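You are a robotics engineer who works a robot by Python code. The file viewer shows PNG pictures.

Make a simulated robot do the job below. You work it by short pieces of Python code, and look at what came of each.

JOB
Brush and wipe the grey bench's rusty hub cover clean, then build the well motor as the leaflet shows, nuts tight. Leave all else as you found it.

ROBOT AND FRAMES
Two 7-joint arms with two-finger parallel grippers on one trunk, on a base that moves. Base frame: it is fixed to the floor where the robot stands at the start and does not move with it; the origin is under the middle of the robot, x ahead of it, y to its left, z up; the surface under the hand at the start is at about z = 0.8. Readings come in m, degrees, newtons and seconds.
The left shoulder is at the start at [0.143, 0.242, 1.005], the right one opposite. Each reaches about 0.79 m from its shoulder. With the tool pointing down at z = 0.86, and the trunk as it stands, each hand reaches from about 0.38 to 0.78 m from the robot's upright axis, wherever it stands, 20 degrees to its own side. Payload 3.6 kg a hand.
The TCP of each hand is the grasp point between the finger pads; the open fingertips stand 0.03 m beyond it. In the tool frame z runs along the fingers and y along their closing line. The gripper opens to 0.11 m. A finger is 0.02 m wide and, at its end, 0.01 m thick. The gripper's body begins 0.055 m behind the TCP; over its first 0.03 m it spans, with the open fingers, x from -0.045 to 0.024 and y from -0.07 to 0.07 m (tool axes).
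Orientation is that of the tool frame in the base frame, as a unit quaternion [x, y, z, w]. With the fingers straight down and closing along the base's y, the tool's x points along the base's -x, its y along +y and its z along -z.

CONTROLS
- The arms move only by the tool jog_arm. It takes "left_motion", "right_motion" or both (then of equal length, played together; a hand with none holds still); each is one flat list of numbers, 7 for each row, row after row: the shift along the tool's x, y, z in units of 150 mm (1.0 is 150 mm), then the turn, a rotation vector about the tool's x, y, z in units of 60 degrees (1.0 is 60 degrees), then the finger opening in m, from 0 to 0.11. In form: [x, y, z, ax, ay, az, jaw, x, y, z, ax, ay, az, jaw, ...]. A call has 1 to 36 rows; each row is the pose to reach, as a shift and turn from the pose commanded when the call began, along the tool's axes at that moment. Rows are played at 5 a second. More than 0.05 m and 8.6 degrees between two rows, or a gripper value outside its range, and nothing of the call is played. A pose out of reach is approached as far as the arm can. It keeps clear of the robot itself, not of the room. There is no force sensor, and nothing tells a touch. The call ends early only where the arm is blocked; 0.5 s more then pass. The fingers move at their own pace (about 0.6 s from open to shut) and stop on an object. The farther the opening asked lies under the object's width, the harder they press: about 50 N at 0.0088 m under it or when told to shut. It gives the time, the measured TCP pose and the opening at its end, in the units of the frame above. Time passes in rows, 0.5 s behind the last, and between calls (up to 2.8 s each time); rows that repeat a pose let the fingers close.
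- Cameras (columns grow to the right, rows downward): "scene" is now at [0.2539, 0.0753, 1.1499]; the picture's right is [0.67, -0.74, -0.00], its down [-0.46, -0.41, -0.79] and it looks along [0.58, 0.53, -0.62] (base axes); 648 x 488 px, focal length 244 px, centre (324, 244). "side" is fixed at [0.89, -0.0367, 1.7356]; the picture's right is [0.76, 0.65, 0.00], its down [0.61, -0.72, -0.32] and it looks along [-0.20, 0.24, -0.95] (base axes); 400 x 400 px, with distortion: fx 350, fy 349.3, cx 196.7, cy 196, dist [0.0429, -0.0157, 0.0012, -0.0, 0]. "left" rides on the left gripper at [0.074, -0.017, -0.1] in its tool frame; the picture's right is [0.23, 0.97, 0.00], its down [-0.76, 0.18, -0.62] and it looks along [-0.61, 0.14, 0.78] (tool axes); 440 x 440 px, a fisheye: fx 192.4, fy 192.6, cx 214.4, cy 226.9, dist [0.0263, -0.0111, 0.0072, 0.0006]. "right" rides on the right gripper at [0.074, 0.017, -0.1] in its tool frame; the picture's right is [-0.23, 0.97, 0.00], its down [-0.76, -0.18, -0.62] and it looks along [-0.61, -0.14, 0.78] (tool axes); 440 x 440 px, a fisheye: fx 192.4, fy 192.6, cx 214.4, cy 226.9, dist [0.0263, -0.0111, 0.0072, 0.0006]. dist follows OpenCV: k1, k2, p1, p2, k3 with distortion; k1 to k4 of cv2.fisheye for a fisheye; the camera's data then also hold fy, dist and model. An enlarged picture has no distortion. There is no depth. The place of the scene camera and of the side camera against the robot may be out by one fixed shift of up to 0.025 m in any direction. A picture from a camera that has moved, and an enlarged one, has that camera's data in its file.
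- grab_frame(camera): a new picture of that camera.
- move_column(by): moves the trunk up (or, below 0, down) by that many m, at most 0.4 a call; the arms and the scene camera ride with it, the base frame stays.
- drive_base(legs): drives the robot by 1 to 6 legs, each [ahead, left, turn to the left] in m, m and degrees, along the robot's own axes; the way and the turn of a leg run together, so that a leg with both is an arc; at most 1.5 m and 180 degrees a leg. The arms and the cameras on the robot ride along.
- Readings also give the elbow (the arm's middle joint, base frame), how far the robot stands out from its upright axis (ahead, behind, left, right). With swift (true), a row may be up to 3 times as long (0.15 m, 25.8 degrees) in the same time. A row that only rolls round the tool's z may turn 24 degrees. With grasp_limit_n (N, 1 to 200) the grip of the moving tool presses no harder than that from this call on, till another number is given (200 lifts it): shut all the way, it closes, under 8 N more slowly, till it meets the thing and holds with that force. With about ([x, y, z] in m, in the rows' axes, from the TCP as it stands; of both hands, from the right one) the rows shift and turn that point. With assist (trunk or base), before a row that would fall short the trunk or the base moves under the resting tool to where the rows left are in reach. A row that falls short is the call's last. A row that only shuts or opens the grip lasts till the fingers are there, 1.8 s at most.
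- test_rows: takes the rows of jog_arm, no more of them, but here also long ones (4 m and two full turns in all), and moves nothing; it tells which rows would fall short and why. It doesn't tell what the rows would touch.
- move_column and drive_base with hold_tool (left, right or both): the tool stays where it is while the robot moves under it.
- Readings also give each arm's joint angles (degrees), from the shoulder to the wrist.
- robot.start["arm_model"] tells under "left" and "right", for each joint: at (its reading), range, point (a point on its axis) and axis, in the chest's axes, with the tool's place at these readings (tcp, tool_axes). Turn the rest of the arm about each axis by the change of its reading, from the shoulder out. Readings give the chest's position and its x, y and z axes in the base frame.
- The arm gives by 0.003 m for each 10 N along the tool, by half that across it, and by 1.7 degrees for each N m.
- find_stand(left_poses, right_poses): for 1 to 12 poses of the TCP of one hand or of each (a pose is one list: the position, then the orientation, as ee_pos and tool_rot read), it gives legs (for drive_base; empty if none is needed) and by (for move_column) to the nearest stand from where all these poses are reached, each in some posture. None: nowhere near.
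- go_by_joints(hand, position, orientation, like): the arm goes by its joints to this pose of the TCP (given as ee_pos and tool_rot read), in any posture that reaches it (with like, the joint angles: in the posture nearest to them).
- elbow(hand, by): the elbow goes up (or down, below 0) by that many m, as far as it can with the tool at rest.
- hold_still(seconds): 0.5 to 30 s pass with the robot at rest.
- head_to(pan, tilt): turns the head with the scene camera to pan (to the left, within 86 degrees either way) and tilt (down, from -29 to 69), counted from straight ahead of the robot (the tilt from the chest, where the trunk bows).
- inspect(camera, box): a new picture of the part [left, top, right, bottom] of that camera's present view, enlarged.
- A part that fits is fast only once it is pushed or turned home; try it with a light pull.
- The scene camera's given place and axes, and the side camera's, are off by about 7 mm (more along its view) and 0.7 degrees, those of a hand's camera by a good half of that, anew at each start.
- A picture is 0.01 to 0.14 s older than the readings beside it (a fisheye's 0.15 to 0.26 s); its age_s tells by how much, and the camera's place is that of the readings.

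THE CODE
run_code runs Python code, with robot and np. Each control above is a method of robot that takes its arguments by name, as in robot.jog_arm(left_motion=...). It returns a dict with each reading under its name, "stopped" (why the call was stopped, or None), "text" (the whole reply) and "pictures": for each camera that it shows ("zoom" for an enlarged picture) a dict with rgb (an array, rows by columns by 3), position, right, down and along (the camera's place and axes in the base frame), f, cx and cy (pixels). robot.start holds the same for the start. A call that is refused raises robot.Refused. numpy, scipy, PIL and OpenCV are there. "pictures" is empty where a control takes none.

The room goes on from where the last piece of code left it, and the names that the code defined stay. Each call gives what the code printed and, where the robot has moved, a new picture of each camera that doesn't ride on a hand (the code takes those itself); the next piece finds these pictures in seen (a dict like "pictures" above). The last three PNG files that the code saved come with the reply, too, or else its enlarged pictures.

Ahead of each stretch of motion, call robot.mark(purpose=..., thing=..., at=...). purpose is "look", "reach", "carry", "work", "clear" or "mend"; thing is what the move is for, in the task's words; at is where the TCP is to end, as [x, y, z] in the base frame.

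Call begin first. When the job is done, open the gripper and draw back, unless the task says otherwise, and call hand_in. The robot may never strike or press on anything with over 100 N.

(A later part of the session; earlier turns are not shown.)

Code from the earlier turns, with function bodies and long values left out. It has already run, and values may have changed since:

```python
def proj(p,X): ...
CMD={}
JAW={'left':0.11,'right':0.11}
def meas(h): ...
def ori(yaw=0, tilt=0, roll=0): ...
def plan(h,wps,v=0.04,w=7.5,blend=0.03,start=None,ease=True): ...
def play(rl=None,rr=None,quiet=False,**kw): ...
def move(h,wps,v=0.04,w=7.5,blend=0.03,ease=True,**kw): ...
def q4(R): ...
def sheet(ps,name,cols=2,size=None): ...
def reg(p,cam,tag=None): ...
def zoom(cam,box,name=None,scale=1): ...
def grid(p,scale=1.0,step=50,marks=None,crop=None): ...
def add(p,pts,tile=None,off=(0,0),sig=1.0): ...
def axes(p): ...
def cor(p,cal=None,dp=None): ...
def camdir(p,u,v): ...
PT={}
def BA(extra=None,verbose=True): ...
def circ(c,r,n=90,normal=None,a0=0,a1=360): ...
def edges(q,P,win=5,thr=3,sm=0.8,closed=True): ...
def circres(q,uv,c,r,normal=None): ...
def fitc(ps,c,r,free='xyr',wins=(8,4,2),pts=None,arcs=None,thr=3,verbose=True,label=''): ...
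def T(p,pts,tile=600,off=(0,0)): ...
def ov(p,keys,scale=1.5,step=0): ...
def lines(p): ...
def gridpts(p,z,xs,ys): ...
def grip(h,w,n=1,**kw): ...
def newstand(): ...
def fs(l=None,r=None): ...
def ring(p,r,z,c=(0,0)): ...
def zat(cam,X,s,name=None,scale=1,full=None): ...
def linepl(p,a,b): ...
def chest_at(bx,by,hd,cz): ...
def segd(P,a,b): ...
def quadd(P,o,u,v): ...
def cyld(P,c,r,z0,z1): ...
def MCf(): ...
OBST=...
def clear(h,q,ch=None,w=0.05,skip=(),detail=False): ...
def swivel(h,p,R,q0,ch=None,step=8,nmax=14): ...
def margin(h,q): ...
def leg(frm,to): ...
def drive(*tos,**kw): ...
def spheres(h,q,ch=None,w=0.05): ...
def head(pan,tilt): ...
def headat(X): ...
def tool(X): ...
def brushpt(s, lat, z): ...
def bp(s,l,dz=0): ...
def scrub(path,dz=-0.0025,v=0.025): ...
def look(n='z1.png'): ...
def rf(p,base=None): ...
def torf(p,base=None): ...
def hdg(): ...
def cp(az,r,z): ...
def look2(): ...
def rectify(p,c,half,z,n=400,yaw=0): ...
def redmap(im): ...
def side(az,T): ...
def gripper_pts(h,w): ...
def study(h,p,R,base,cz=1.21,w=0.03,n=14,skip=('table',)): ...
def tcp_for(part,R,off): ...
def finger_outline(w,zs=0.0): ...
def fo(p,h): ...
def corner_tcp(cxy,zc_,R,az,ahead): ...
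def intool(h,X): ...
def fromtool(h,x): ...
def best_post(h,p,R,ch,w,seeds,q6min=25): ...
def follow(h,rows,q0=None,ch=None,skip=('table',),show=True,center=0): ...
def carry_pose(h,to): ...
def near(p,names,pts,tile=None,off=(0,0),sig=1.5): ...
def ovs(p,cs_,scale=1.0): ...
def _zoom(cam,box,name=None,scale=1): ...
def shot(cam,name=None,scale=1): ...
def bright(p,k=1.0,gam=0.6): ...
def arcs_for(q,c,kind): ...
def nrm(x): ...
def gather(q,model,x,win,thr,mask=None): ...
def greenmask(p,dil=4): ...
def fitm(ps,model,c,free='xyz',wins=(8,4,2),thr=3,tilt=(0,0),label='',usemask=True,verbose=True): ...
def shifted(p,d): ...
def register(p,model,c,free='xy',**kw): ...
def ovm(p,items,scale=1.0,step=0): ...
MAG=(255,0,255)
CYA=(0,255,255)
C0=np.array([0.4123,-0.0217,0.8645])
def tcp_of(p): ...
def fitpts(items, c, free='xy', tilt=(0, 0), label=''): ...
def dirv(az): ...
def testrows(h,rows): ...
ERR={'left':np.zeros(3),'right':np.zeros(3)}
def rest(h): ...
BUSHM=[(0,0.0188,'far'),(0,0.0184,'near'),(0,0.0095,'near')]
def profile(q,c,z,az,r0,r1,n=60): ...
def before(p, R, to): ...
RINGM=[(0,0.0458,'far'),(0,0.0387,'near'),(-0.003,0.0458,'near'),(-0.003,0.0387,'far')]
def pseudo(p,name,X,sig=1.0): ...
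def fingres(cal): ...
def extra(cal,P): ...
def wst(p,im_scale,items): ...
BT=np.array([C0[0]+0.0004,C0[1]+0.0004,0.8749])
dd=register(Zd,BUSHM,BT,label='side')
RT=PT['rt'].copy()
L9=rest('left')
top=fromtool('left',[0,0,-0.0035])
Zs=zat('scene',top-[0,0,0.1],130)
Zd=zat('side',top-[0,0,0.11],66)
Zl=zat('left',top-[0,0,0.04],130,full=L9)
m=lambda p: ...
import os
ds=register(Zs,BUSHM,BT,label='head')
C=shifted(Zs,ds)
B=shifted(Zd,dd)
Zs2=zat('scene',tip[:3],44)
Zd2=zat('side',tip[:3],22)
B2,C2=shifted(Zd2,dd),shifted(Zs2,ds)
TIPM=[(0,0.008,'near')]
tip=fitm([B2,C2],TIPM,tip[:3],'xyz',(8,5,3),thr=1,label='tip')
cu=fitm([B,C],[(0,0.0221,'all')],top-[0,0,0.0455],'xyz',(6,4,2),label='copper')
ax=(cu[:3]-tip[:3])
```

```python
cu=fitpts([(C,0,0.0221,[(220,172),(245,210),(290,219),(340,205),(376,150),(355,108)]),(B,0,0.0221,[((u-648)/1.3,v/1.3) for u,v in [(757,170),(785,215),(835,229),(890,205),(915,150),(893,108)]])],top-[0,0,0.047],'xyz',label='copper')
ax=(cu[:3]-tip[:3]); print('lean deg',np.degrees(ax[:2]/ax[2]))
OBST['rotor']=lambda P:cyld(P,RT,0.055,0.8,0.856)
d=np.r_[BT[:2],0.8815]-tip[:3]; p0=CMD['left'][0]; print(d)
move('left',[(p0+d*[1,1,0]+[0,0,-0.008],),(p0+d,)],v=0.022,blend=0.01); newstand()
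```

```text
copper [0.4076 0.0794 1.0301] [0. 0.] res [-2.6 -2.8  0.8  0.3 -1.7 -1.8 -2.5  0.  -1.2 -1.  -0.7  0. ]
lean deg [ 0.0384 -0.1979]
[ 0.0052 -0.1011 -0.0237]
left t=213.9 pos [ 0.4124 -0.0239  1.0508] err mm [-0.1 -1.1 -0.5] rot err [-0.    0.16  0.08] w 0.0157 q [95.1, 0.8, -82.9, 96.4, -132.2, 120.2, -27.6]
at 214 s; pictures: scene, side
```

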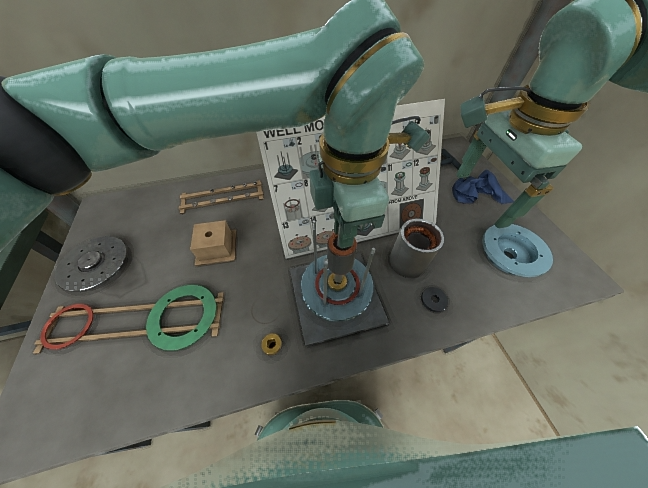

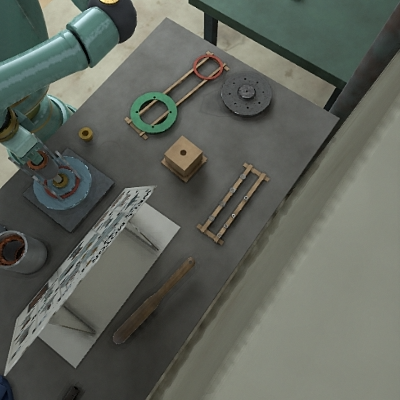

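```python
L9=rest('left'); g=np.r_[BT[:2],0.8815]
Zs2=zat('scene',g,44); Zd2=zat('side',g,26)
BM=[(0,0.0188,'near90'),(0,0.0095,'near60')]
ds=register(Zs2,BM,BT,label='head'); dd=register(Zd2,BM,BT,label='side'); B2,C2=shifted(Zd2,dd),shifted(Zs2,ds)
tip=fitm([B2,C2],TIPM,g,'xyz',(10,5,3),thr=1,label='tip'); print((tip[:3]-BT)*1000)
it=[(TIPM,tip,MAG),(BM,BT,CYA)]
sheet([ovm(bright(C2),it,1.2),ovm(bright(B2),it,1.46)],'z1.png',2)
```

```text
left at rest [ 0.4135 -0.0224  1.0518] err mm [0.9 0.4 0.4] rot [0.1  0.08 0.04]
head c [ 0.4137 -0.0219  0.8749]  n [[60, 29]] med 0.47 inl 0.85
side c [ 0.4126 -0.0217  0.8749]  n [[60, 13]] med 0.63 inl 0.75
tip c [ 0.4132 -0.0226  0.8812]  n [[44], [37]] med 0.46 inl 0.94
[ 0.4567 -1.3338  6.311 ]
at 214 s; pictures: z1.png
```

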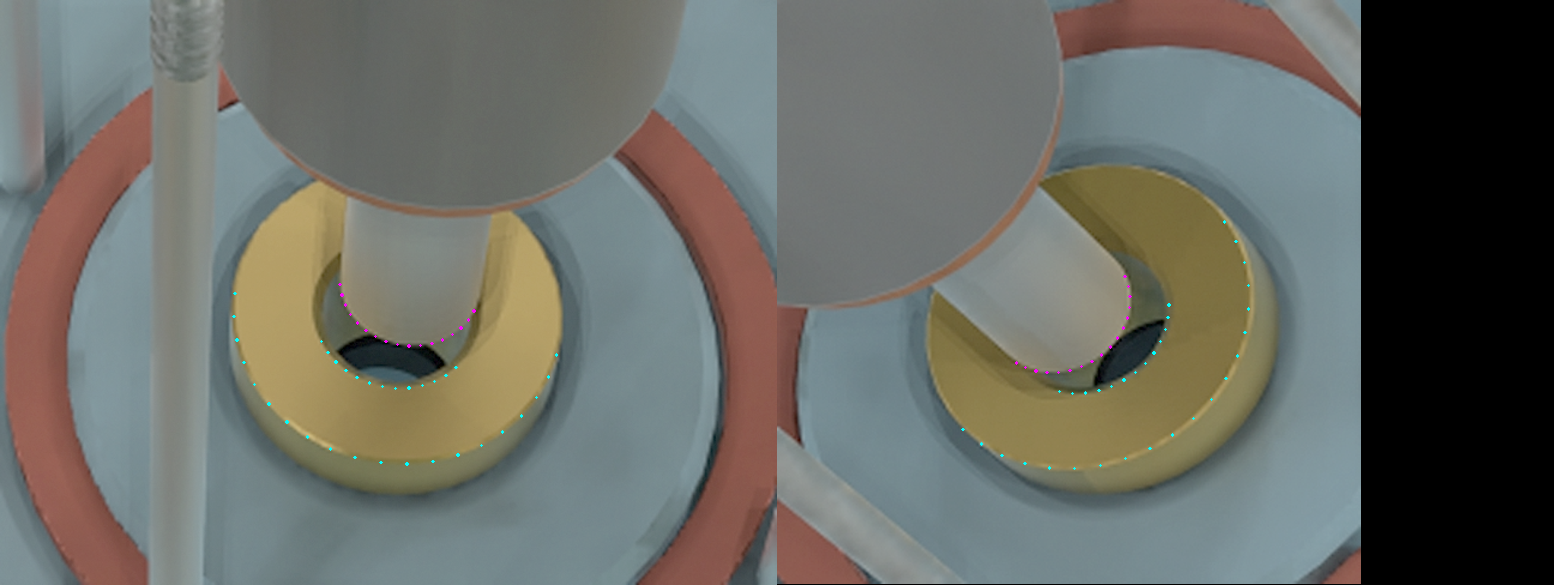

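```python
p0=CMD['left'][0]+[-0.0006,0.0012,0]; R_=CMD['left'][1]
def descend(h,p0,zs,R=None,jaw=0.0,lim=0.003,base=None):
    R=R or CMD[h][1]; b=ERR[h][2] if base is None else base
    for grp in zs:
        rows=[(p0+[0,0,z],R,jaw) for z in grp]
        r=play(rl=rows if h=='left' else None,rr=rows if h=='right' else None)
        if r['stopped'] or meas(h)[0][2]-CMD[h][0][2]-b>lim: print('resistance'); return False
    return True
descend('left',p0,[(-0.001,-0.004,-0.008,-0.013,-0.02),(-0.027,-0.034,-0.04),(-0.044,-0.048),(-0.052,),(-0.056,)]); newstand()
```

```text
left t=215.3 pos [ 0.413  -0.0219  1.0304] err mm [ 1.1 -0.3 -0.9] rot err [0.08 0.08 0.08] w 0.0157 q [92.9, 1.1, -84.4, 96.7, -133.4, 118.2, -26.5]
left t=216.3 pos [ 0.4141 -0.0208  1.0103] err mm [ 2.2  0.8 -1. ] rot err [0.08 0.08 0.08] w 0.0157 q [90.9, 1.4, -85.9, 96.8, -134.5, 116.3, -25.7]
left t=217.1 pos [ 0.4118 -0.0221  1.001 ] err mm [-0.1 -0.5 -2.3] rot err [-0.   -0.    0.08] w 0.0157 q [90.0, 1.4, -86.5, 97.0, -135.1, 115.5, -25.1]
left t=217.7 pos [ 0.4114 -0.0225  0.9991] err mm [-0.5 -0.9 -0.2] rot err [0.16 0.   0.08] w 0.0157 q [88.6, 1.3, -85.6, 96.9, -137.3, 117.0, -26.2]
left t=218.2 pos [ 0.4125 -0.0221  0.9983] err mm [ 0.6 -0.5  3. ] rot err [-0.25  0.07  0.08] w 0.0157 q [88.3, 1.5, -85.6, 96.8, -137.2, 116.6, -26.3]
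at 218 s; pictures: scene, side
```

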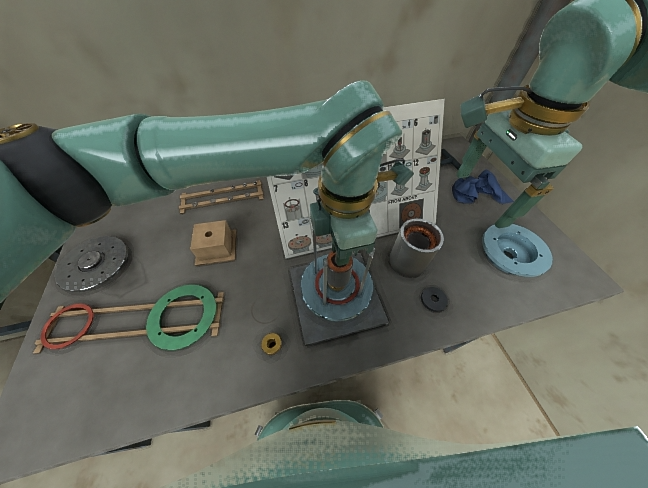

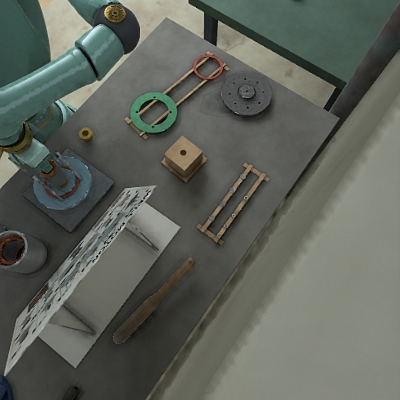

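```python
robot.mark(purpose='clear',thing='rotor',at=[0.44,0.2,1.08])
p0=CMD['left'][0]+[0,0,0.003]; R_=CMD['left'][1]
rl=[(p0,R_,0.0),(p0,R_,0.04),(p0+[0,0,0.004],R_,0.04)]; JAW['left']=0.04
RG2=np.array([0.4549,0.5394,0.8115]); Rg=ori(84)
rl+=plan('left',[(p0+[0,0,0.075],R_,0.04),([0.43,0.2,1.07],R_,0.07),(RG2+[0,0,0.075],Rg,0.11)],start=rl[-1][:2],blend=0.03)
JAW['left']=0.0
STA=np.array([0.467,-0.22,0.909]); Rst=ori(-87)
rr=plan('right',[(STA+[0,0,0.06],Rst,0.11)],v=0.02); rr=[CMD['right']+(0.11,)]*(len(rl)-len(rr))+rr
follow('left',rl[2:]); follow('right',rr)
if testrows('left',rl) and testrows('right',rr):
    robot.mark(purpose='reach',thing='stator',at=list(STA+[0,0,0.01]))
    play(rl=rl,rr=rr); newstand()
```

```text
end q [  74.   86.  -91.  102. -120.   79.  -95.] min margin 15 max err 0.0000 {'studs': (0.01, 0.118), 'cover': (0.043, 0.224)}
end q [  89.   55.  -90.  110. -129.  103.  -75.] min margin 29 max err 0.0000 {'studs': (0.072, 0.158), 'stator': (0.031, 0.201)}
left every row is in reach
right every row is in reach
left t=223.0 pos [0.4542 0.5396 0.8872] err mm [-0.7  0.2  0.7] rot err [-0.15  0.17  0.16] w 0.1079 q [72.8, 85.5, -89.8, 102.3, -119.7, 79.6, -95.2]
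right t=223.0 pos [ 0.466  -0.2207  0.9705] err mm [-1.  -0.7  1.5] rot err [-0.   -0.    0.08] w 0.1084 q [88.7, 55.3, -89.6, 110.5, -129.1, 103.4, -75.0]
at 223 s; pictures: scene, side
```

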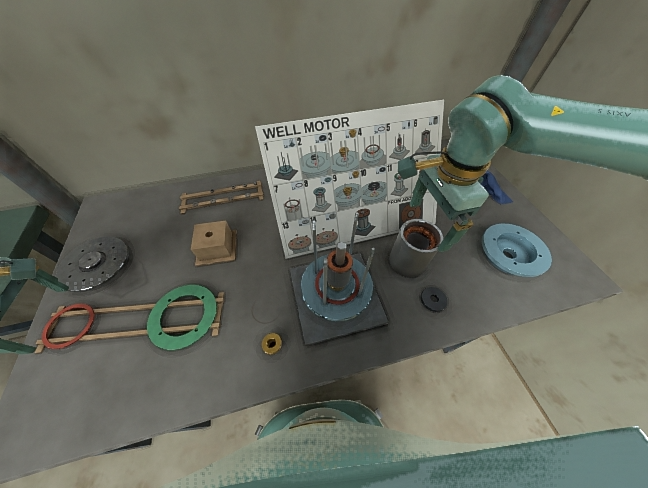

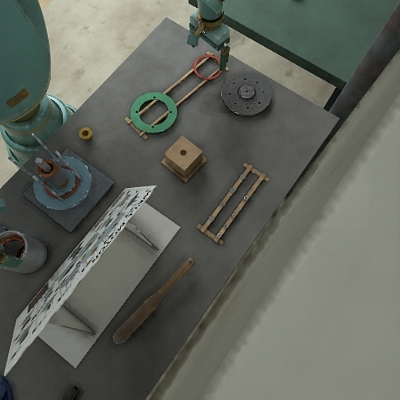

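```python
R9=rest('right'); Zr=zat('right',STA,170,full=R9); Zs=zat('scene',[0.412,-0.02,0.95],110); Zd=zat('side',[0.412,-0.02,0.96],66)
STM=[(0,0.0452,'all'),(0,0.0395,'near')]
x=fitm([Zr],STM,STA,'xyz',(8,4,2),label='hand'); x=fitm([Zr],STM,np.r_[x[:2],0.9095],'xy',(4,2),label='hand'); STA2=x[:3]
st=np.array([PT[k] for k in('sFL','sFR','sNL','sNR')])
ROTM=[(0,0.0066,'all'),(-0.0495,0.0221,'near'),(-0.0495,0.0221,'far')]
xr=fitm([Zs,Zd],ROTM,[0.4125,-0.0215,1.0025],'xyzab',(8,4,2),label='rotor')
sheet([ovm(Zr,[(STM,x,MAG)],1.35),wst(Zs,0.92,[(ROTM,xr,CYA)]),wst(Zd,1.49,[(ROTM,xr,CYA)])],'z1.png',3)
```

```text
right at rest [ 0.4671 -0.2201  0.9686] err mm [ 0.1 -0.1 -0.4] rot [ 0.07  0.   -0.  ]
hand c [ 0.467  -0.2176  0.9069]  n [[119, 53]] med 0.42 inl 0.73
hand c [ 0.4671 -0.2174  0.9095]  n [[79, 52]] med 0.94 inl 0.53
rotor c [ 0.413  -0.0224  1.0026] tilt deg [-2.    0.56] n [[120, 53, 45], [112, 53, 10]] med 0.55 inl 0.79
at 223 s; pictures: z1.png
```

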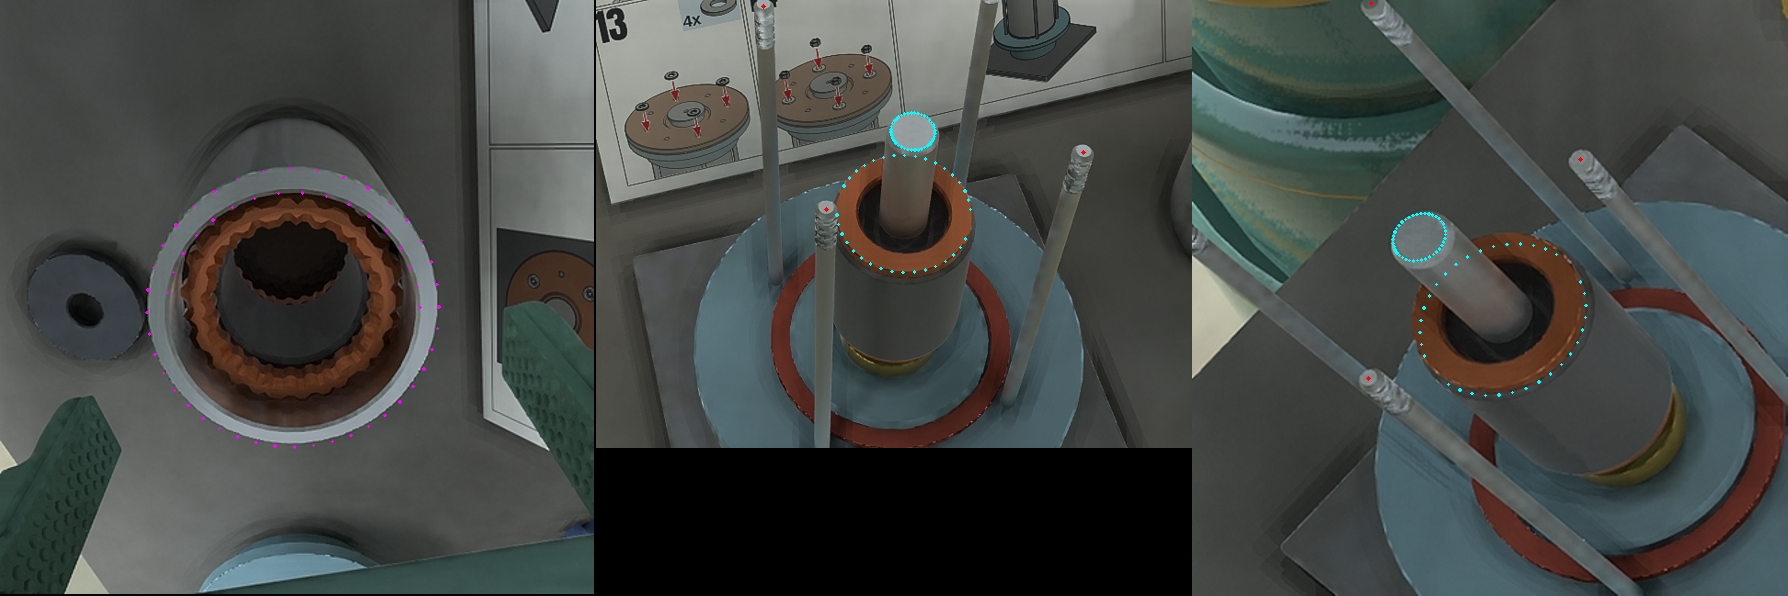

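```python
G=np.array([0.467,-0.2188,0.9185])
rows=plan('right',[(G,Rst,0.11)],v=0.022)+[(G,Rst,0.0),(G,Rst,0.0)]
play(rr=rows,grasp_limit_n=200)
robot.mark(purpose='carry',thing='stator',at=[C0[0],C0[1],0.983])
wps=[(G+[0,0,0.06],Rst),([0.45,-0.17,1.165],Rst),([C0[0],C0[1],1.165],Rst)]
rows=[(G+[0,0,z],Rst,0.0) for z in(0.004,0.014)]+plan('right',wps,start=(G+[0,0,0.014],Rst),v=0.035,blend=0.04)
follow('right',[(p,R,0.092) for p,R,j in rows]); 
if testrows('right',rows): play(rr=rows); newstand()
```

```text
right t=225.3 pos [ 0.4663 -0.2182  0.9191] err mm [-0.7  0.6  0.6] rot err [-0.    0.16  0.08] w 0.088 q [82.5, 53.8, -90.8, 107.9, -131.5, 96.9, -72.3]
end q [ 109.   25.  -77.  112. -118.  129.  -54.] min margin 31 max err 0.0000 {'leaf': (0.066, 0.175), 'studs': (0.05, 0.133), 'stator': (-0.0, 0.154)}
right every row is in reach
right t=229.5 pos [ 0.4135 -0.023   1.1635] err mm [ 1.2 -1.3 -1.5] rot err [-0.    0.16 -0.  ] w 0.088 q [110.0, 25.1, -76.9, 111.5, -117.9, 128.6, -54.3]
at 229 s; pictures: scene, side
```

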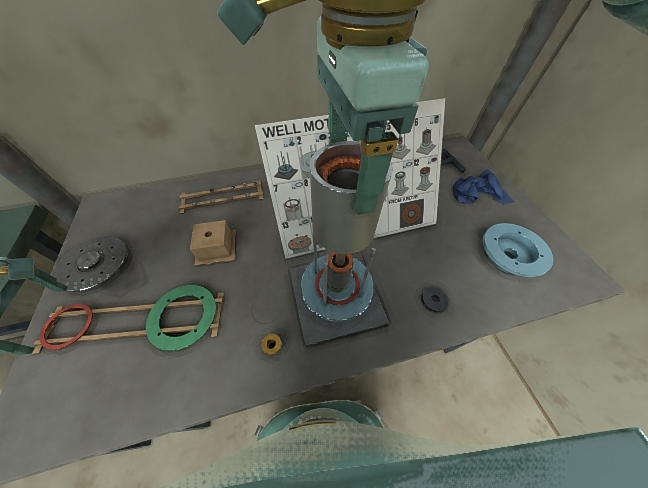

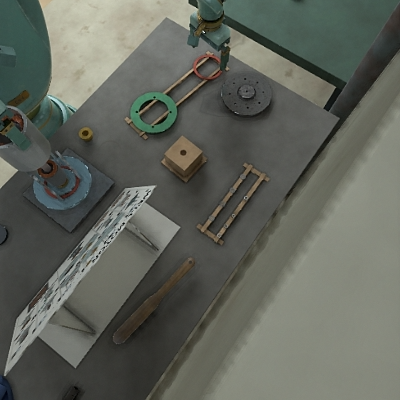

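```python
R9=rest('right'); top=fromtool('right',[0,0,0.0095]); bot=top-[0,0,0.109]
Zr=zat('right',top,220,full=R9); Zs=zat('scene',bot+[0,0,0.03],160); Zd=zat('side',bot+[0,0,0.0],90)
xt=fitm([Zr],[(0,0.0448,'near'),(0,0.0395,'near')],top,'xyzab',(8,4,2),label='top in hand')
BOTM=[(0,0.046,'near')]
xb=fitm([Zs,Zd],BOTM,bot,'xyz',(12,6,3,2),label='bottom')
sheet([wst(Zr,1.35,[([(0,0.0448,'near'),(0,0.0395,'near')],xt,MAG)]),wst(Zs,0.92,[(BOTM,xb,CYA)]),wst(Zd,1.49,[(BOTM,xb,CYA)])],'z1.png',3)
```

```text
right at rest [ 0.4145 -0.0221  1.1638] err mm [ 2.2 -0.4 -1.2] rot [ 0.    0.25 -0.07]
top in hand c [ 0.4138 -0.0224  1.1551] tilt deg [3.62 1.89] n [[35, 51]] med 0.38 inl 0.72
bottom c [ 0.414  -0.0222  1.0475]  n [[51], [49]] med 0.40 inl 0.72
at 229 s; pictures: z1.png
```

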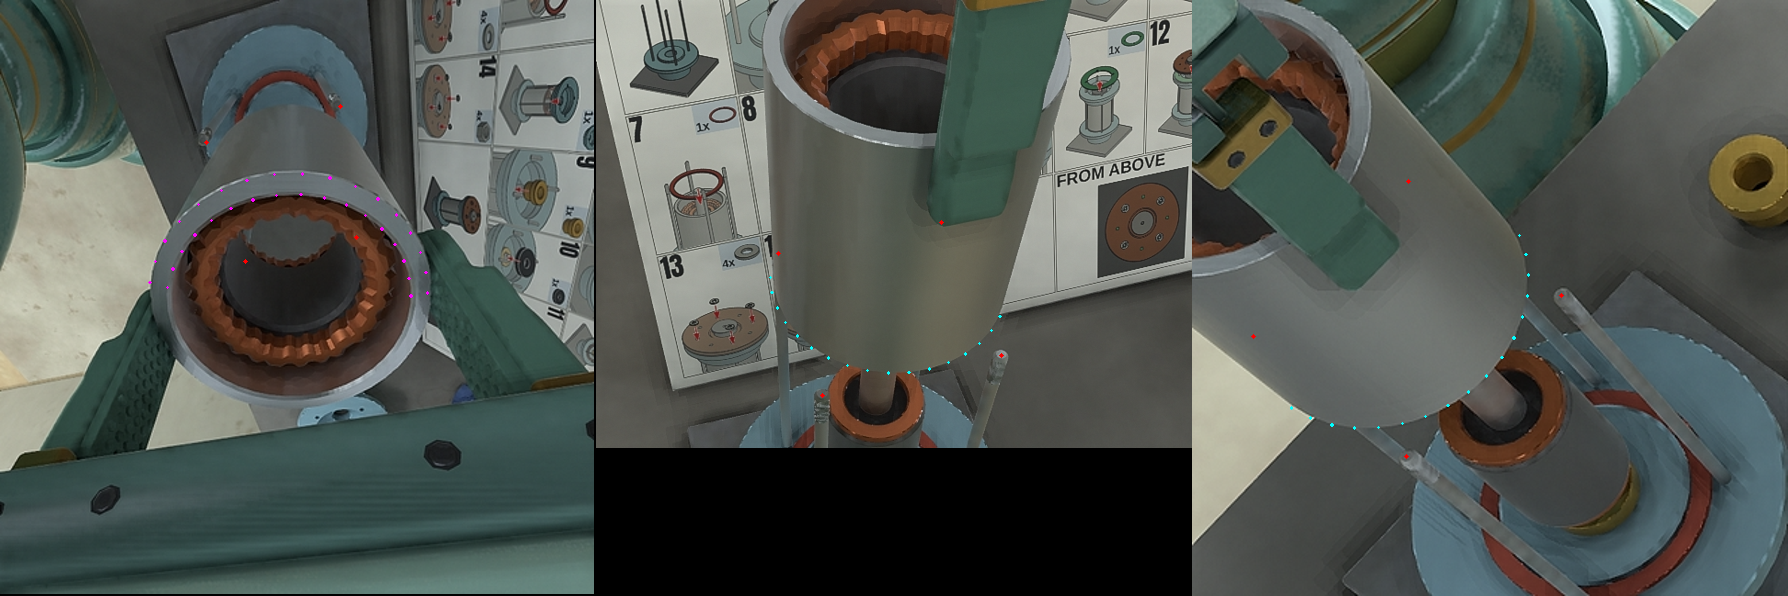

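```python
p0=CMD['right'][0]+[-0.0014,0.0006,0]
descend('right',p0,[(-0.002,-0.009,-0.018,-0.03,-0.045,-0.063,-0.081,-0.097,-0.107)]); newstand()
```

```text
right t=232.1 pos [ 0.4099 -0.0219  1.0579] err mm [-1.  -0.8 -0.1] rot err [-0.    0.16 -0.  ] w 0.088 q [95.6, 26.4, -81.2, 118.4, -128.6, 121.0, -47.5]
at 232 s; pictures: scene, side
```

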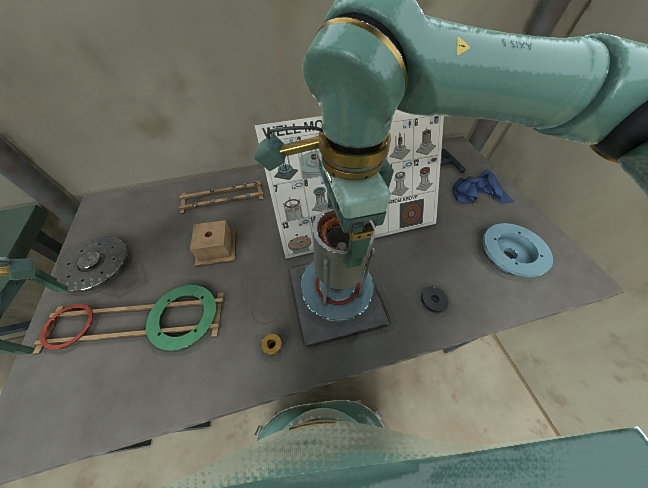

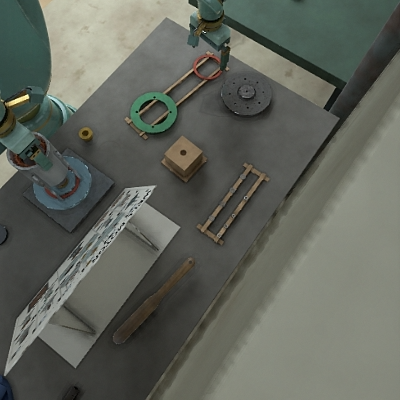

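```python
R9=rest('right'); top=fromtool('right',[0,0,0.0095]); bot=top-[0,0,0.109]
Zr=zat('right',top,220,full=R9); Zs=zat('scene',bot-[0,0,0.02],120); Zd=zat('side',bot-[0,0,0.02],76)
RC0=np.array([0.4127,-0.0218,0.8636]); RM3=[(0,0.0387,'near70'),(-0.003,0.0458,'near70')]
ds=register(Zs,RM3,RC0,label='head'); dd=register(Zd,RM3,RC0,label='side'); B,C=shifted(Zd,dd),shifted(Zs,ds)
BOTM=[(0,0.045,'near85')]
xb=fitm([B,C],BOTM,bot,'xyz',(10,6,3,2),label='bottom'); print((xb[:3]-C0)*1000)
it=[(BOTM,xb,CYA),(RM3,RC0,MAG)]
sheet([grid(Zr,1.35,0),ovm(C,it,0.92),ovm(B,it,1.49)],'z1.png',3)
```

```text
right at rest [ 0.4096 -0.0225  1.0582] err mm [-1.3 -1.4  0.2] rot [ 0.05  0.27 -0.08]
head c [ 0.4141 -0.0222  0.8636]  n [[43, 44]] med 0.47 inl 0.77
side c [ 0.4129 -0.0222  0.8636]  n [[39, 41]] med 0.26 inl 0.76
bottom c [ 0.4097 -0.0212  0.9386]  n [[55], [53]] med 0.36 inl 0.90
[-2.644   0.4799 74.1181]
at 232 s; pictures: z1.png
```

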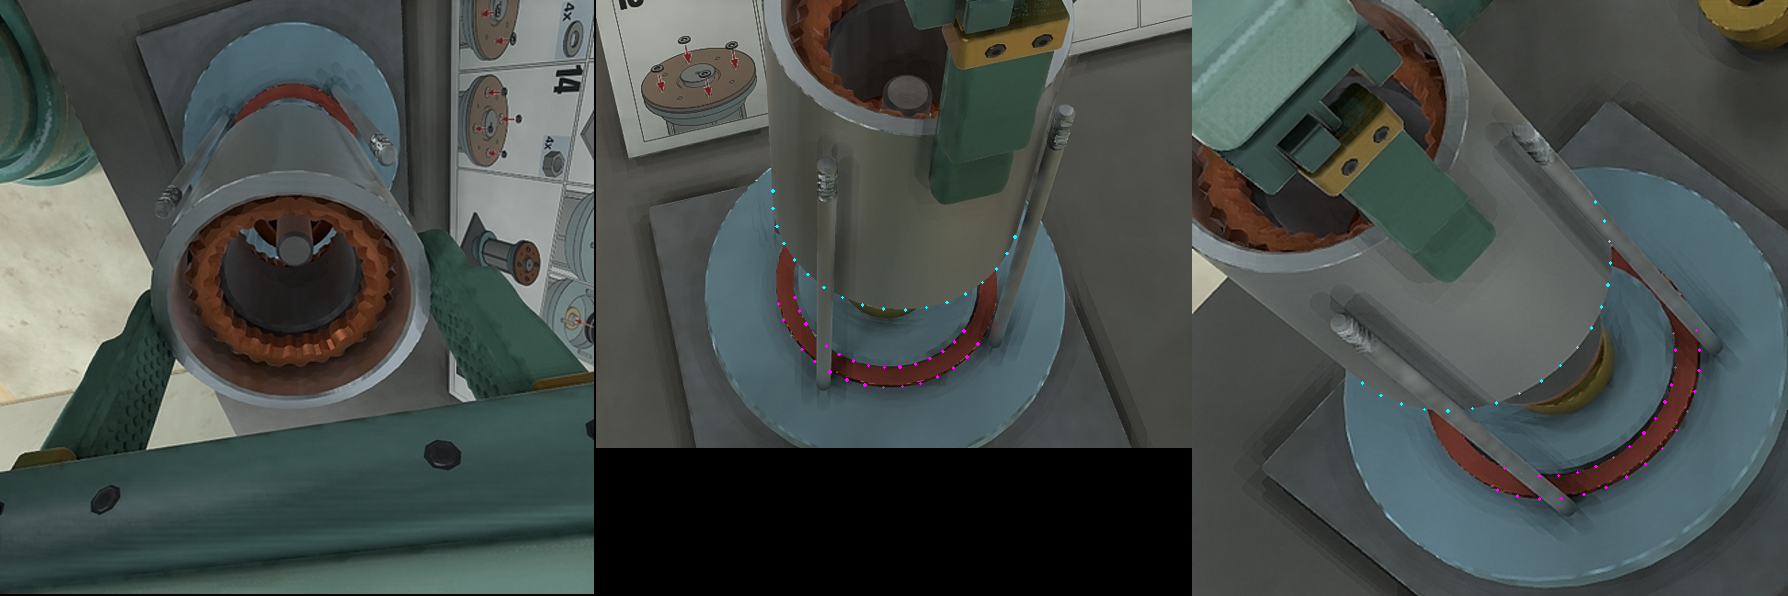

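```python
p0=CMD['right'][0]+[0.0026,-0.0004,0]
descend('right',p0,[(-0.001,-0.006,-0.014,-0.024),(-0.038,-0.052,-0.062,-0.067)],base=0); newstand()
```

```text
right t=233.4 pos [ 0.4113 -0.0222  1.0331] err mm [-2.2 -0.7 -0.9] rot err [-0.    0.16 -0.  ] w 0.088 q [92.5, 26.7, -83.0, 118.4, -131.3, 118.6, -46.8]
right t=234.7 pos [ 0.4128 -0.0214  0.9914] err mm [-0.7  0.1  0.4] rot err [-0.    0.16 -0.  ] w 0.088 q [88.0, 26.9, -86.6, 117.8, -135.0, 114.1, -45.1]
at 235 s; pictures: scene, side
```

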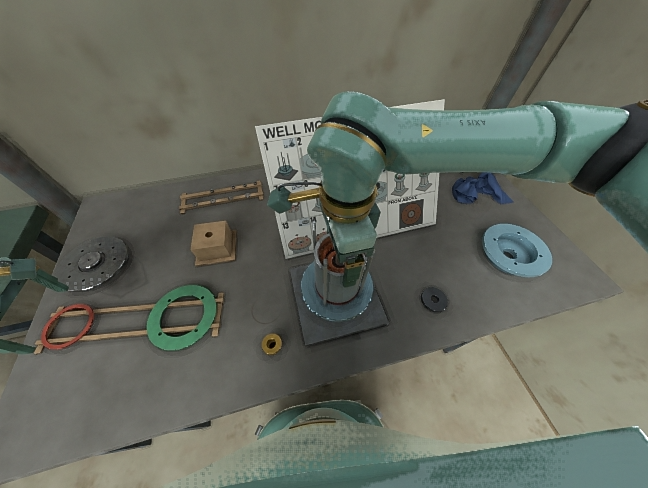

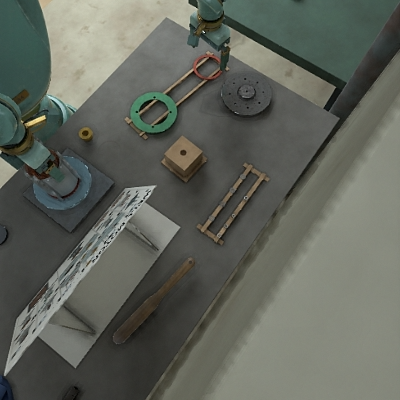

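```python
R9=rest('right'); top=fromtool('right',[0,0,0.0095]); bot=top-[0,0,0.110]
Zs=zat('scene',bot,90); Zd=zat('side',bot,66); B,C=shifted(Zd,dd),shifted(Zs,ds)
RM4=[(-0.003,0.0458,'near70')]
ds2=register(C,RM4,RC0,wins=(3,2),label='head'); dd2=register(B,RM4,RC0,wins=(3,2),label='side'); B,C=shifted(B,dd2),shifted(C,ds2)
xb=fitm([B,C],BOTM,bot,'xyz',(6,3,2),label='bottom'); print((xb[:3]-C0)*1000)
it=[(BOTM,xb,CYA),(RM4,RC0,MAG)]
sheet([ovm(C,it,1.1),ovm(B,it,1.34)],'z1.png',2)
```

```text
right at rest [ 0.4148 -0.0228  0.9912] err mm [ 1.3 -1.3  0.2] rot [-0.1   0.17 -0.13]
head c [ 0.4123 -0.0219  0.8636]  n [[43]] med 0.20 inl 0.98
side c [ 0.4127 -0.0218  0.8636]  n [[42]] med 0.15 inl 0.93
bottom c [ 0.4121 -0.0213  0.872 ]  n [[52], [53]] med 0.14 inl 0.97
[-0.2181  0.4087  7.5492]
at 235 s; pictures: z1.png
```

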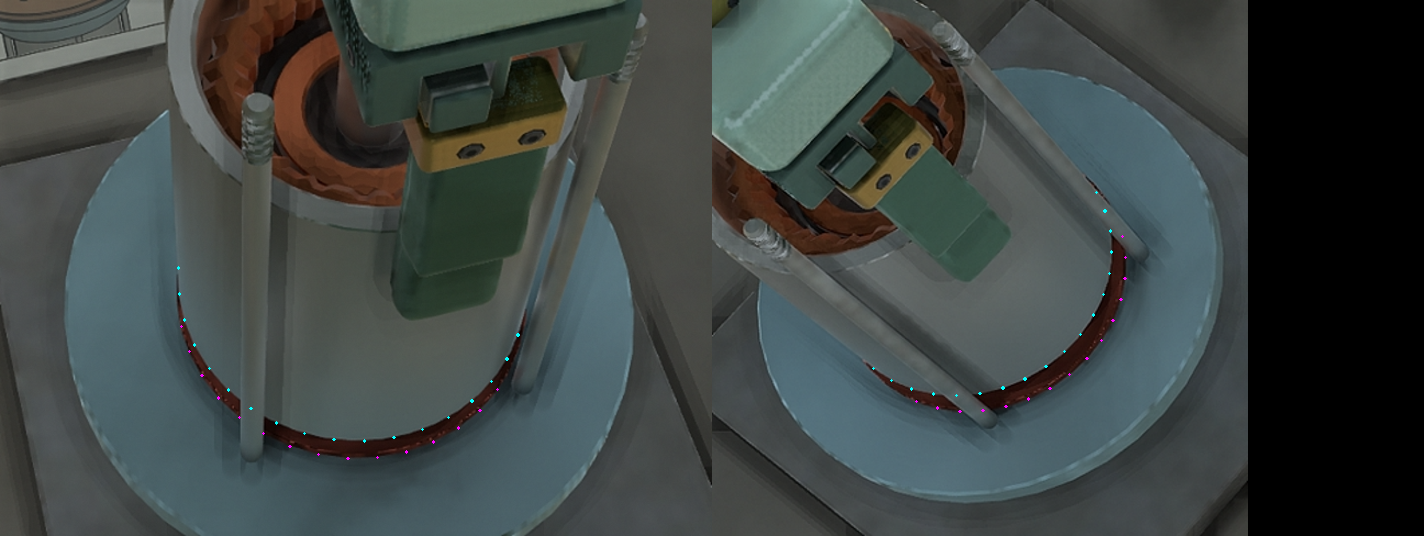

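```python
p0=CMD['right'][0]+[0.0002,-0.0003,0]
descend('right',p0,[(-0.003,-0.006,-0.009,-0.012)],base=0); newstand()
```

```text
right t=235.6 pos [ 0.4111 -0.0216  0.9826] err mm [-2.6  0.2  3.6] rot err [ 0.  0. -0.] w 0.088 q [87.2, 26.9, -87.3, 117.7, -135.7, 113.1, -44.7]
resistance
at 236 s; pictures: scene, side
```

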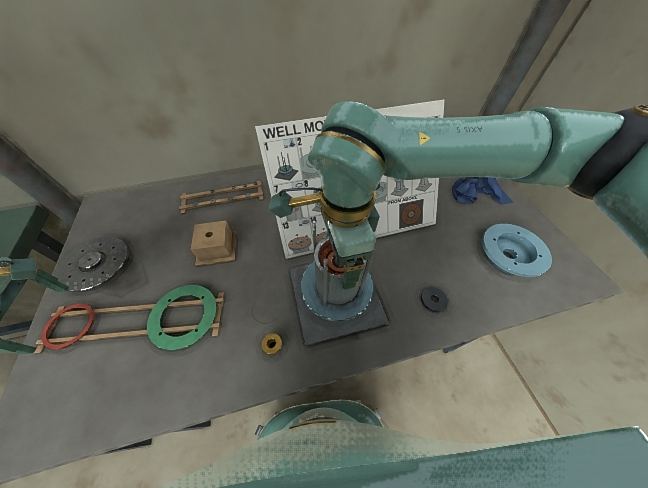

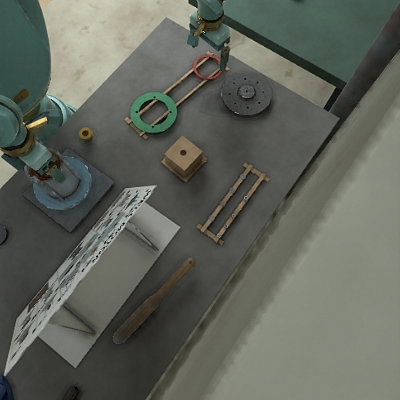

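```python
R9=rest('right'); bot=np.r_[C0[:2],0.8640]
Zs=zat('scene',bot,90); Zd=zat('side',bot,66); B,C=shifted(Zd,dd+dd2),shifted(Zs,ds+ds2)
xb=fitm([B,C],BOTM,bot,'xyz',(3,2),label='bottom'); print((xb[:3]-C0)*1000)
sheet([grid(bright(C),2.2,0,crop=(100,240,540,480)),grid(bright(B),2.8,0,crop=(90,140,390,330))],'z1.png',2)
```

```text
right at rest [ 0.412  -0.0236  0.9834] err mm [-1.7 -1.8  4.4] rot [-0.1   0.05 -0.06]
bottom c [ 0.4119 -0.0214  0.8643]  n [[53], [53]] med 0.30 inl 0.95
[-0.3671  0.259  -0.2356]
at 236 s; pictures: z1.png
```

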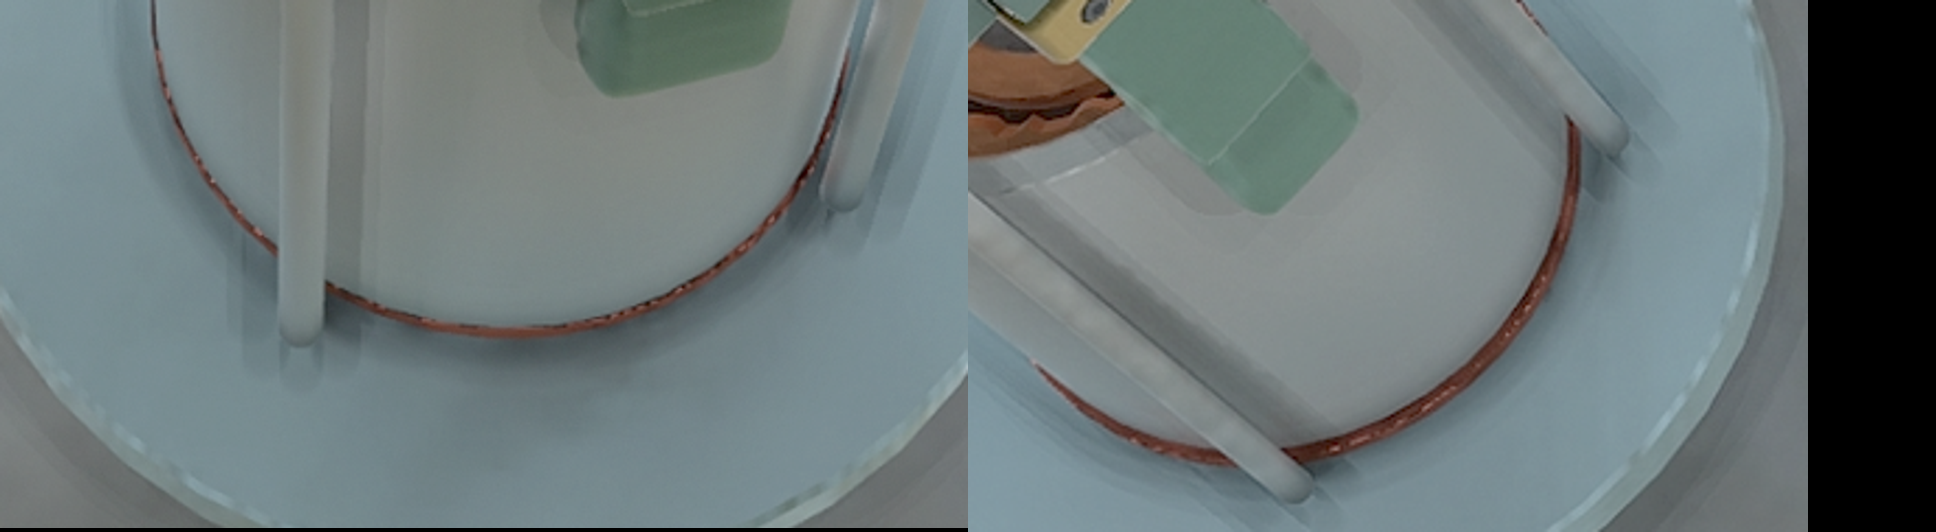

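```python
L9=rest('left'); Zl=zat('left',RG2,150,full=L9)
x=fitm([Zl],RINGM,RG2,'xy',(10,5,3,2),label='hand'); x3=fitm([Zl],RINGM,x[:3],'xyz',(3,2),label='hand')
EC=np.mean([PT['e%d'%i] for i in range(4)],0); ea=np.degrees(np.arctan2(*((PT['e1']-PT['e0']+PT['e2']-PT['e3'])[[1,0]])))
sa=np.degrees(np.arctan2(*((PT['sFL']-PT['sNL']+PT['sFR']-PT['sNR'])[[1,0]]))); sa2=np.degrees(np.arctan2(*((PT['sFL']-PT['sFR']+PT['sNL']-PT['sNR'])[[1,0]])))-90
print(EC,ea,sa,sa2)
Rbe=ori(ea-180); GBe=EC+0.06*dirv(ea-90)+[0,0,0.012]
p0=CMD['right'][0]+[0,0,0.003]
rr=[(p0,Rst,0.0),(p0,Rst,0.104),(p0+[0,0,0.003],Rst,0.104)]; JAW['right']=0.104
rr+=plan('right',[(p0+[0,0,0.10],Rst,0.104),([0.43,-0.25,1.06],ori(-125),0.08),(GBe+[0,0,0.06],Rbe,0.055)],start=rr[-1][:2],blend=0.03); JAW['right']=0
# ring 2: fingertips about 1 mm under the ring's underside
ztop=0.5*(x3[2]+0.8112); G=np.r_[x[:2],ztop-0.004+0.0297]-ERR['left']; print(G,ERR['left'])
rl=plan('left',[(G+[0,0,0.008],Rg,0.106)],v=0.012)+[(G+[0,0,0.002],Rg,0.104),(G,Rg,0.102)]
rl=[CMD['left']+(0.11,)]*(len(rr)-len(rl))+rl
follow('right',rr[2:])
if testrows('right',rr):
    robot.mark(purpose='reach',thing='red ring',at=list(G)); play(rl=rl,rr=rr); newstand()
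```

```text
left at rest [0.4554 0.5415 0.8873] err mm [0.5 2.1 0.8] rot [0.02 0.27 0.34]
hand c [0.4546 0.5411 0.8115]  n [[53, 53, 53, 34]] med 0.31 inl 0.83
hand c [0.4546 0.5411 0.8116]  n [[53, 53, 53, 41]] med 0.36 inl 0.80
[ 0.4301 -0.4716  0.842 ] 5.2978687989443936 3.095315977527277 2.8402484045506498
[0.4541 0.539  0.8364] [0.0005 0.0021 0.0008]
end q [  74.   74.  -80.   72. -119.   91.  -39.] min margin 22 max err 0.0000 {'studs': (0.014, 0.102), 'bell': (0.043, 0.215)}
right every row is in reach
left t=241.1 pos [0.4549 0.5392 0.836 ] err mm [ 0.8  0.2 -0.4] rot err [-0.16  0.01  0.09] w 0.1017 q [67.3, 81.4, -91.9, 97.4, -118.6, 70.1, -91.5]
right t=241.1 pos [ 0.4319 -0.531   0.9155] err mm [-3.7  0.3  1.5] rot err [ 0.12 -0.11 -0.03] w 0.0553 q [74.4, 75.3, -81.2, 73.7, -118.4, 90.2, -38.9]
at 241 s; pictures: scene, side, 540_zoom.png
```

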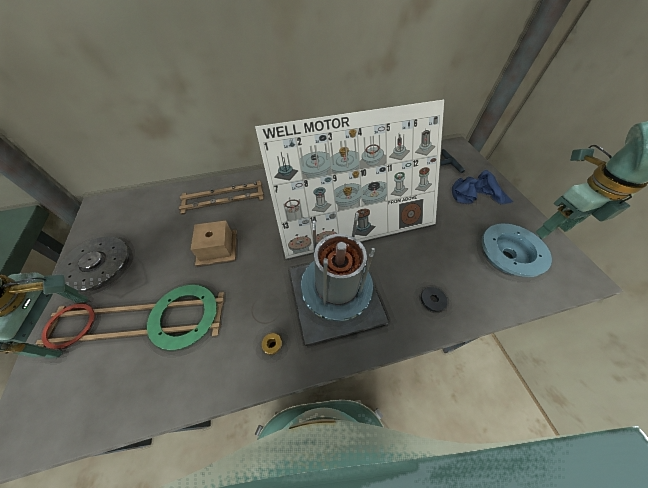

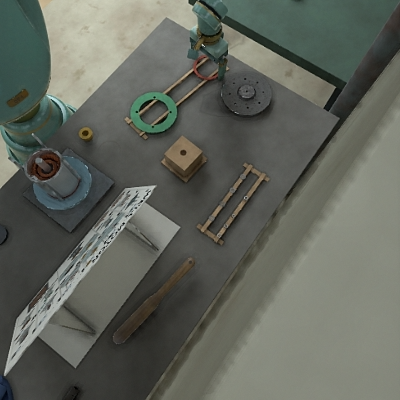

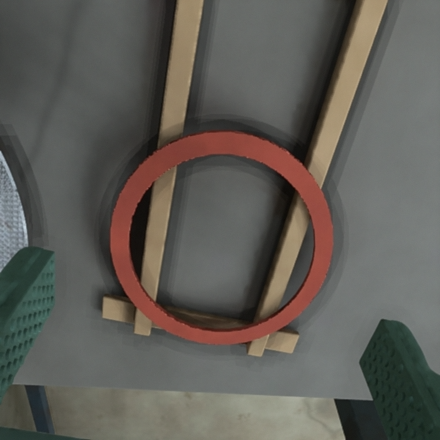

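```python
L9=rest('left'); Zl=zat('left',RG2,190,full=L9)
x3=fitm([Zl],RINGM,x3[:3],'xyz',(8,4,3,2),label='hand'); print('in tool',intool('left',x3[:3]))
za=zat('left',fromtool('left',[0,0.048,0.028]),50,full=L9); zb=zat('side',RG2,50)
sheet([ovm(Zl,[(RINGM,x3,CYA)],1.36),grid(za,1.36,0,[fo(za,'left')]),grid(zb,1.5,0,[fo(zb,'left')])],'z1.png',3)
```

```text
left at rest [0.4547 0.5405 0.8373] err mm [0.6 1.5 1. ] rot [-0.01  0.1   0.33]
hand c [0.455  0.5406 0.8122]  n [[53, 53, 53, 45]] med 0.17 inl 0.89
in tool [-0.0001 -0.0004  0.0251]
at 241 s; pictures: z1.png
```

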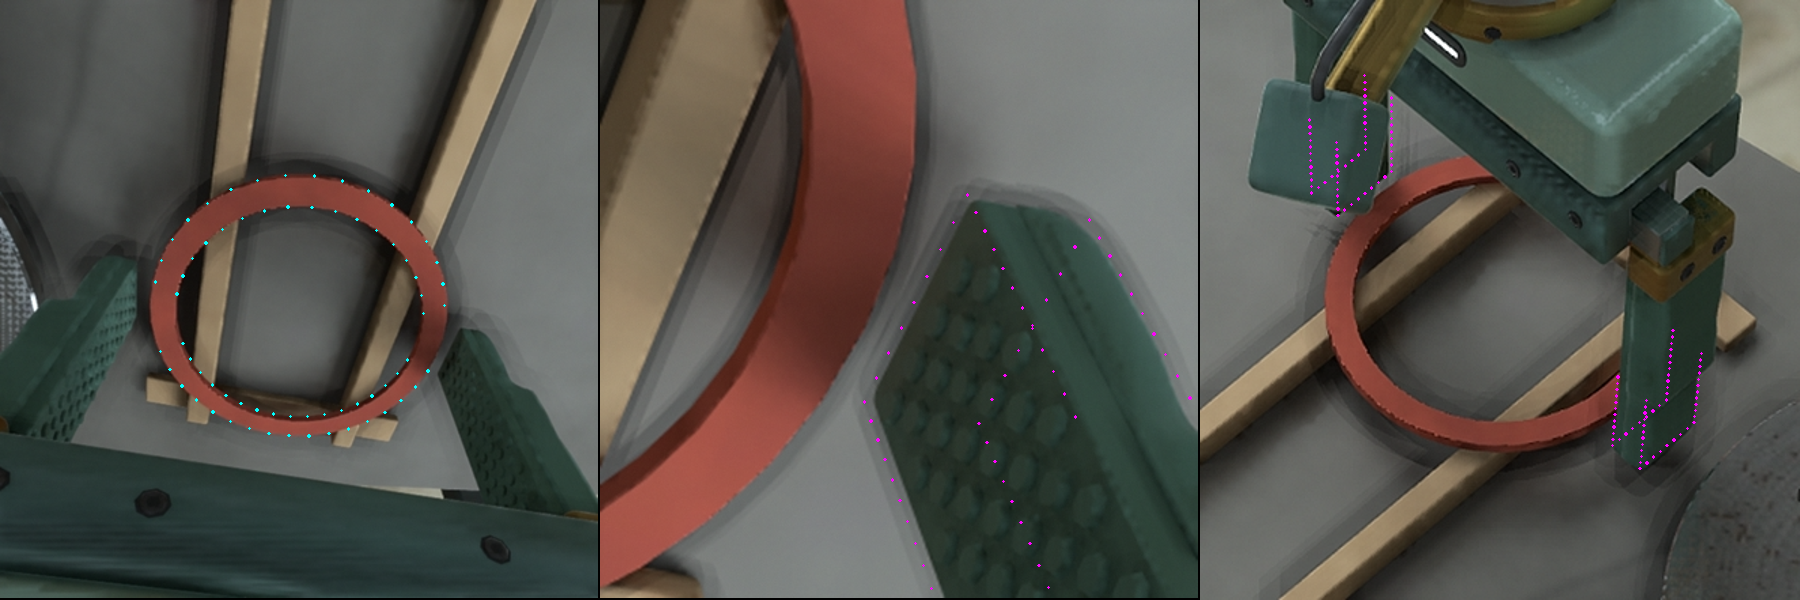

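```python
G=CMD['left'][0]+[0,0,0.0004]
play(rl=[(G,Rg,0.0)]*3,grasp_limit_n=25)
Rg2=ori(93); P=np.array([C0[0],C0[1],1.068])
robot.mark(purpose='carry',thing='red ring',at=[C0[0],C0[1],1.002])
wps=[(G+[0,0,0.06],Rg),([0.43,0.22,1.085],Rg2),(P+[0,0,0.017],Rg2),(P,Rg2)]
rows=[(G+[0,0,0.005],Rg,0.0)]+plan('left',wps,start=(G+[0,0,0.005],Rg),blend=0.05)
follow('left',[(p,R,0.092) for p,R,j in rows])
if testrows('left',rows): play(rl=rows); newstand()
```

```text
left t=242.5 pos [0.4549 0.5387 0.8359] err mm [ 0.8 -0.3 -0.9] rot err [-0.08  0.09  0.09] w 0.091 q [67.2, 81.3, -91.8, 97.4, -118.6, 70.3, -91.5]
end q [  95.    1.  -80.   96. -135.  125.  -30.] min margin 15 max err 0.0000 {'studs': (0.023, 0.177), 'cover': (0.022, 0.181)}
left every row is in reach
left t=247.0 pos [ 0.413  -0.0238  1.068 ] err mm [ 0.7 -2.1  0. ] rot err [ 0.07  0.25 -0.08] w 0.091 q [96.2, 0.5, -81.2, 95.7, -132.1, 122.4, -29.2]
at 247 s; pictures: scene, side
```

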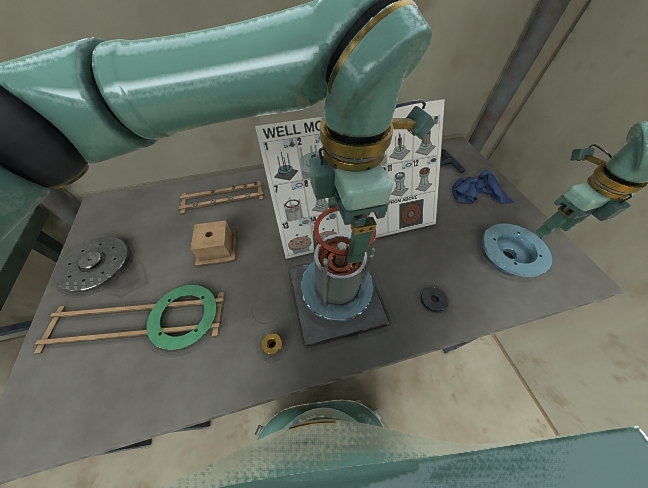

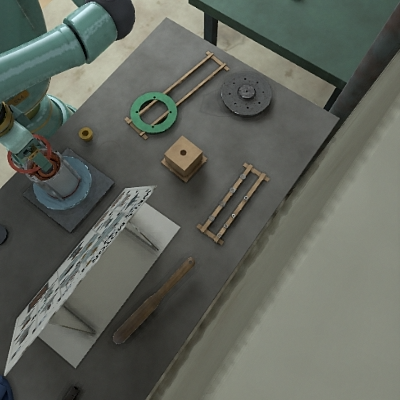

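```python
L9=rest('left'); g=fromtool('left',[0,0,0.0255]); ST0=np.array([0.4121,-0.0215,0.9733])
Zl=zat('left',g-[0,0,0.02],200,full=L9); Zs=zat('scene',g-[0,0,0.04],120); Zd=zat('side',g-[0,0,0.035],70)
B,C=shifted(Zd,dd+dd2),shifted(Zs,ds+ds2)
STM=[(0,0.0445,'near'),(0,0.0395,'near')]
xs=fitm([B,C],STM,ST0,'xyz',(6,3,2),label='stator top'); xl=fitm([Zl],STM,xs[:3],'xy',(8,4,2),label='stator top by hand')
x=fitm([Zl],RINGM,g,'xyzab',(8,4,2),label='ring by hand'); x2=fitm([B,C],RINGM,x[:3],'xyzab',(8,4,2),label='ring')
sheet([ovm(Zl,[(RINGM,x,CYA),(STM,xl,MAG)],1.35),ovm(C,[(RINGM,x2,CYA),(STM,xs,MAG)],0.92),ovm(B,[(RINGM,x2,CYA),(STM,xs,MAG)],1.49)],'z1.png',3)
```

```text
left at rest [ 0.4125 -0.0231  1.0688] err mm [ 0.2 -1.4  0.8] rot [-0.02  0.23  0.02]
stator top c [ 0.4118 -0.0218  0.9743]  n [[48, 52], [50, 49]] med 0.44 inl 0.75
stator top by hand c [ 0.4124 -0.0201  0.9743]  n [[41, 40]] med 0.55 inl 0.79
ring by hand c [ 0.4126 -0.0235  1.0446] tilt deg [-0.19  0.42] n [[39, 53, 48, 53]] med 0.21 inl 0.98
ring c [ 0.4132 -0.0242  1.0438] tilt deg [-0.12 -0.24] n [[15, 40, 41, 8], [17, 31, 37, 21]] med 0.26 inl 0.94
at 247 s; pictures: z1.png
```

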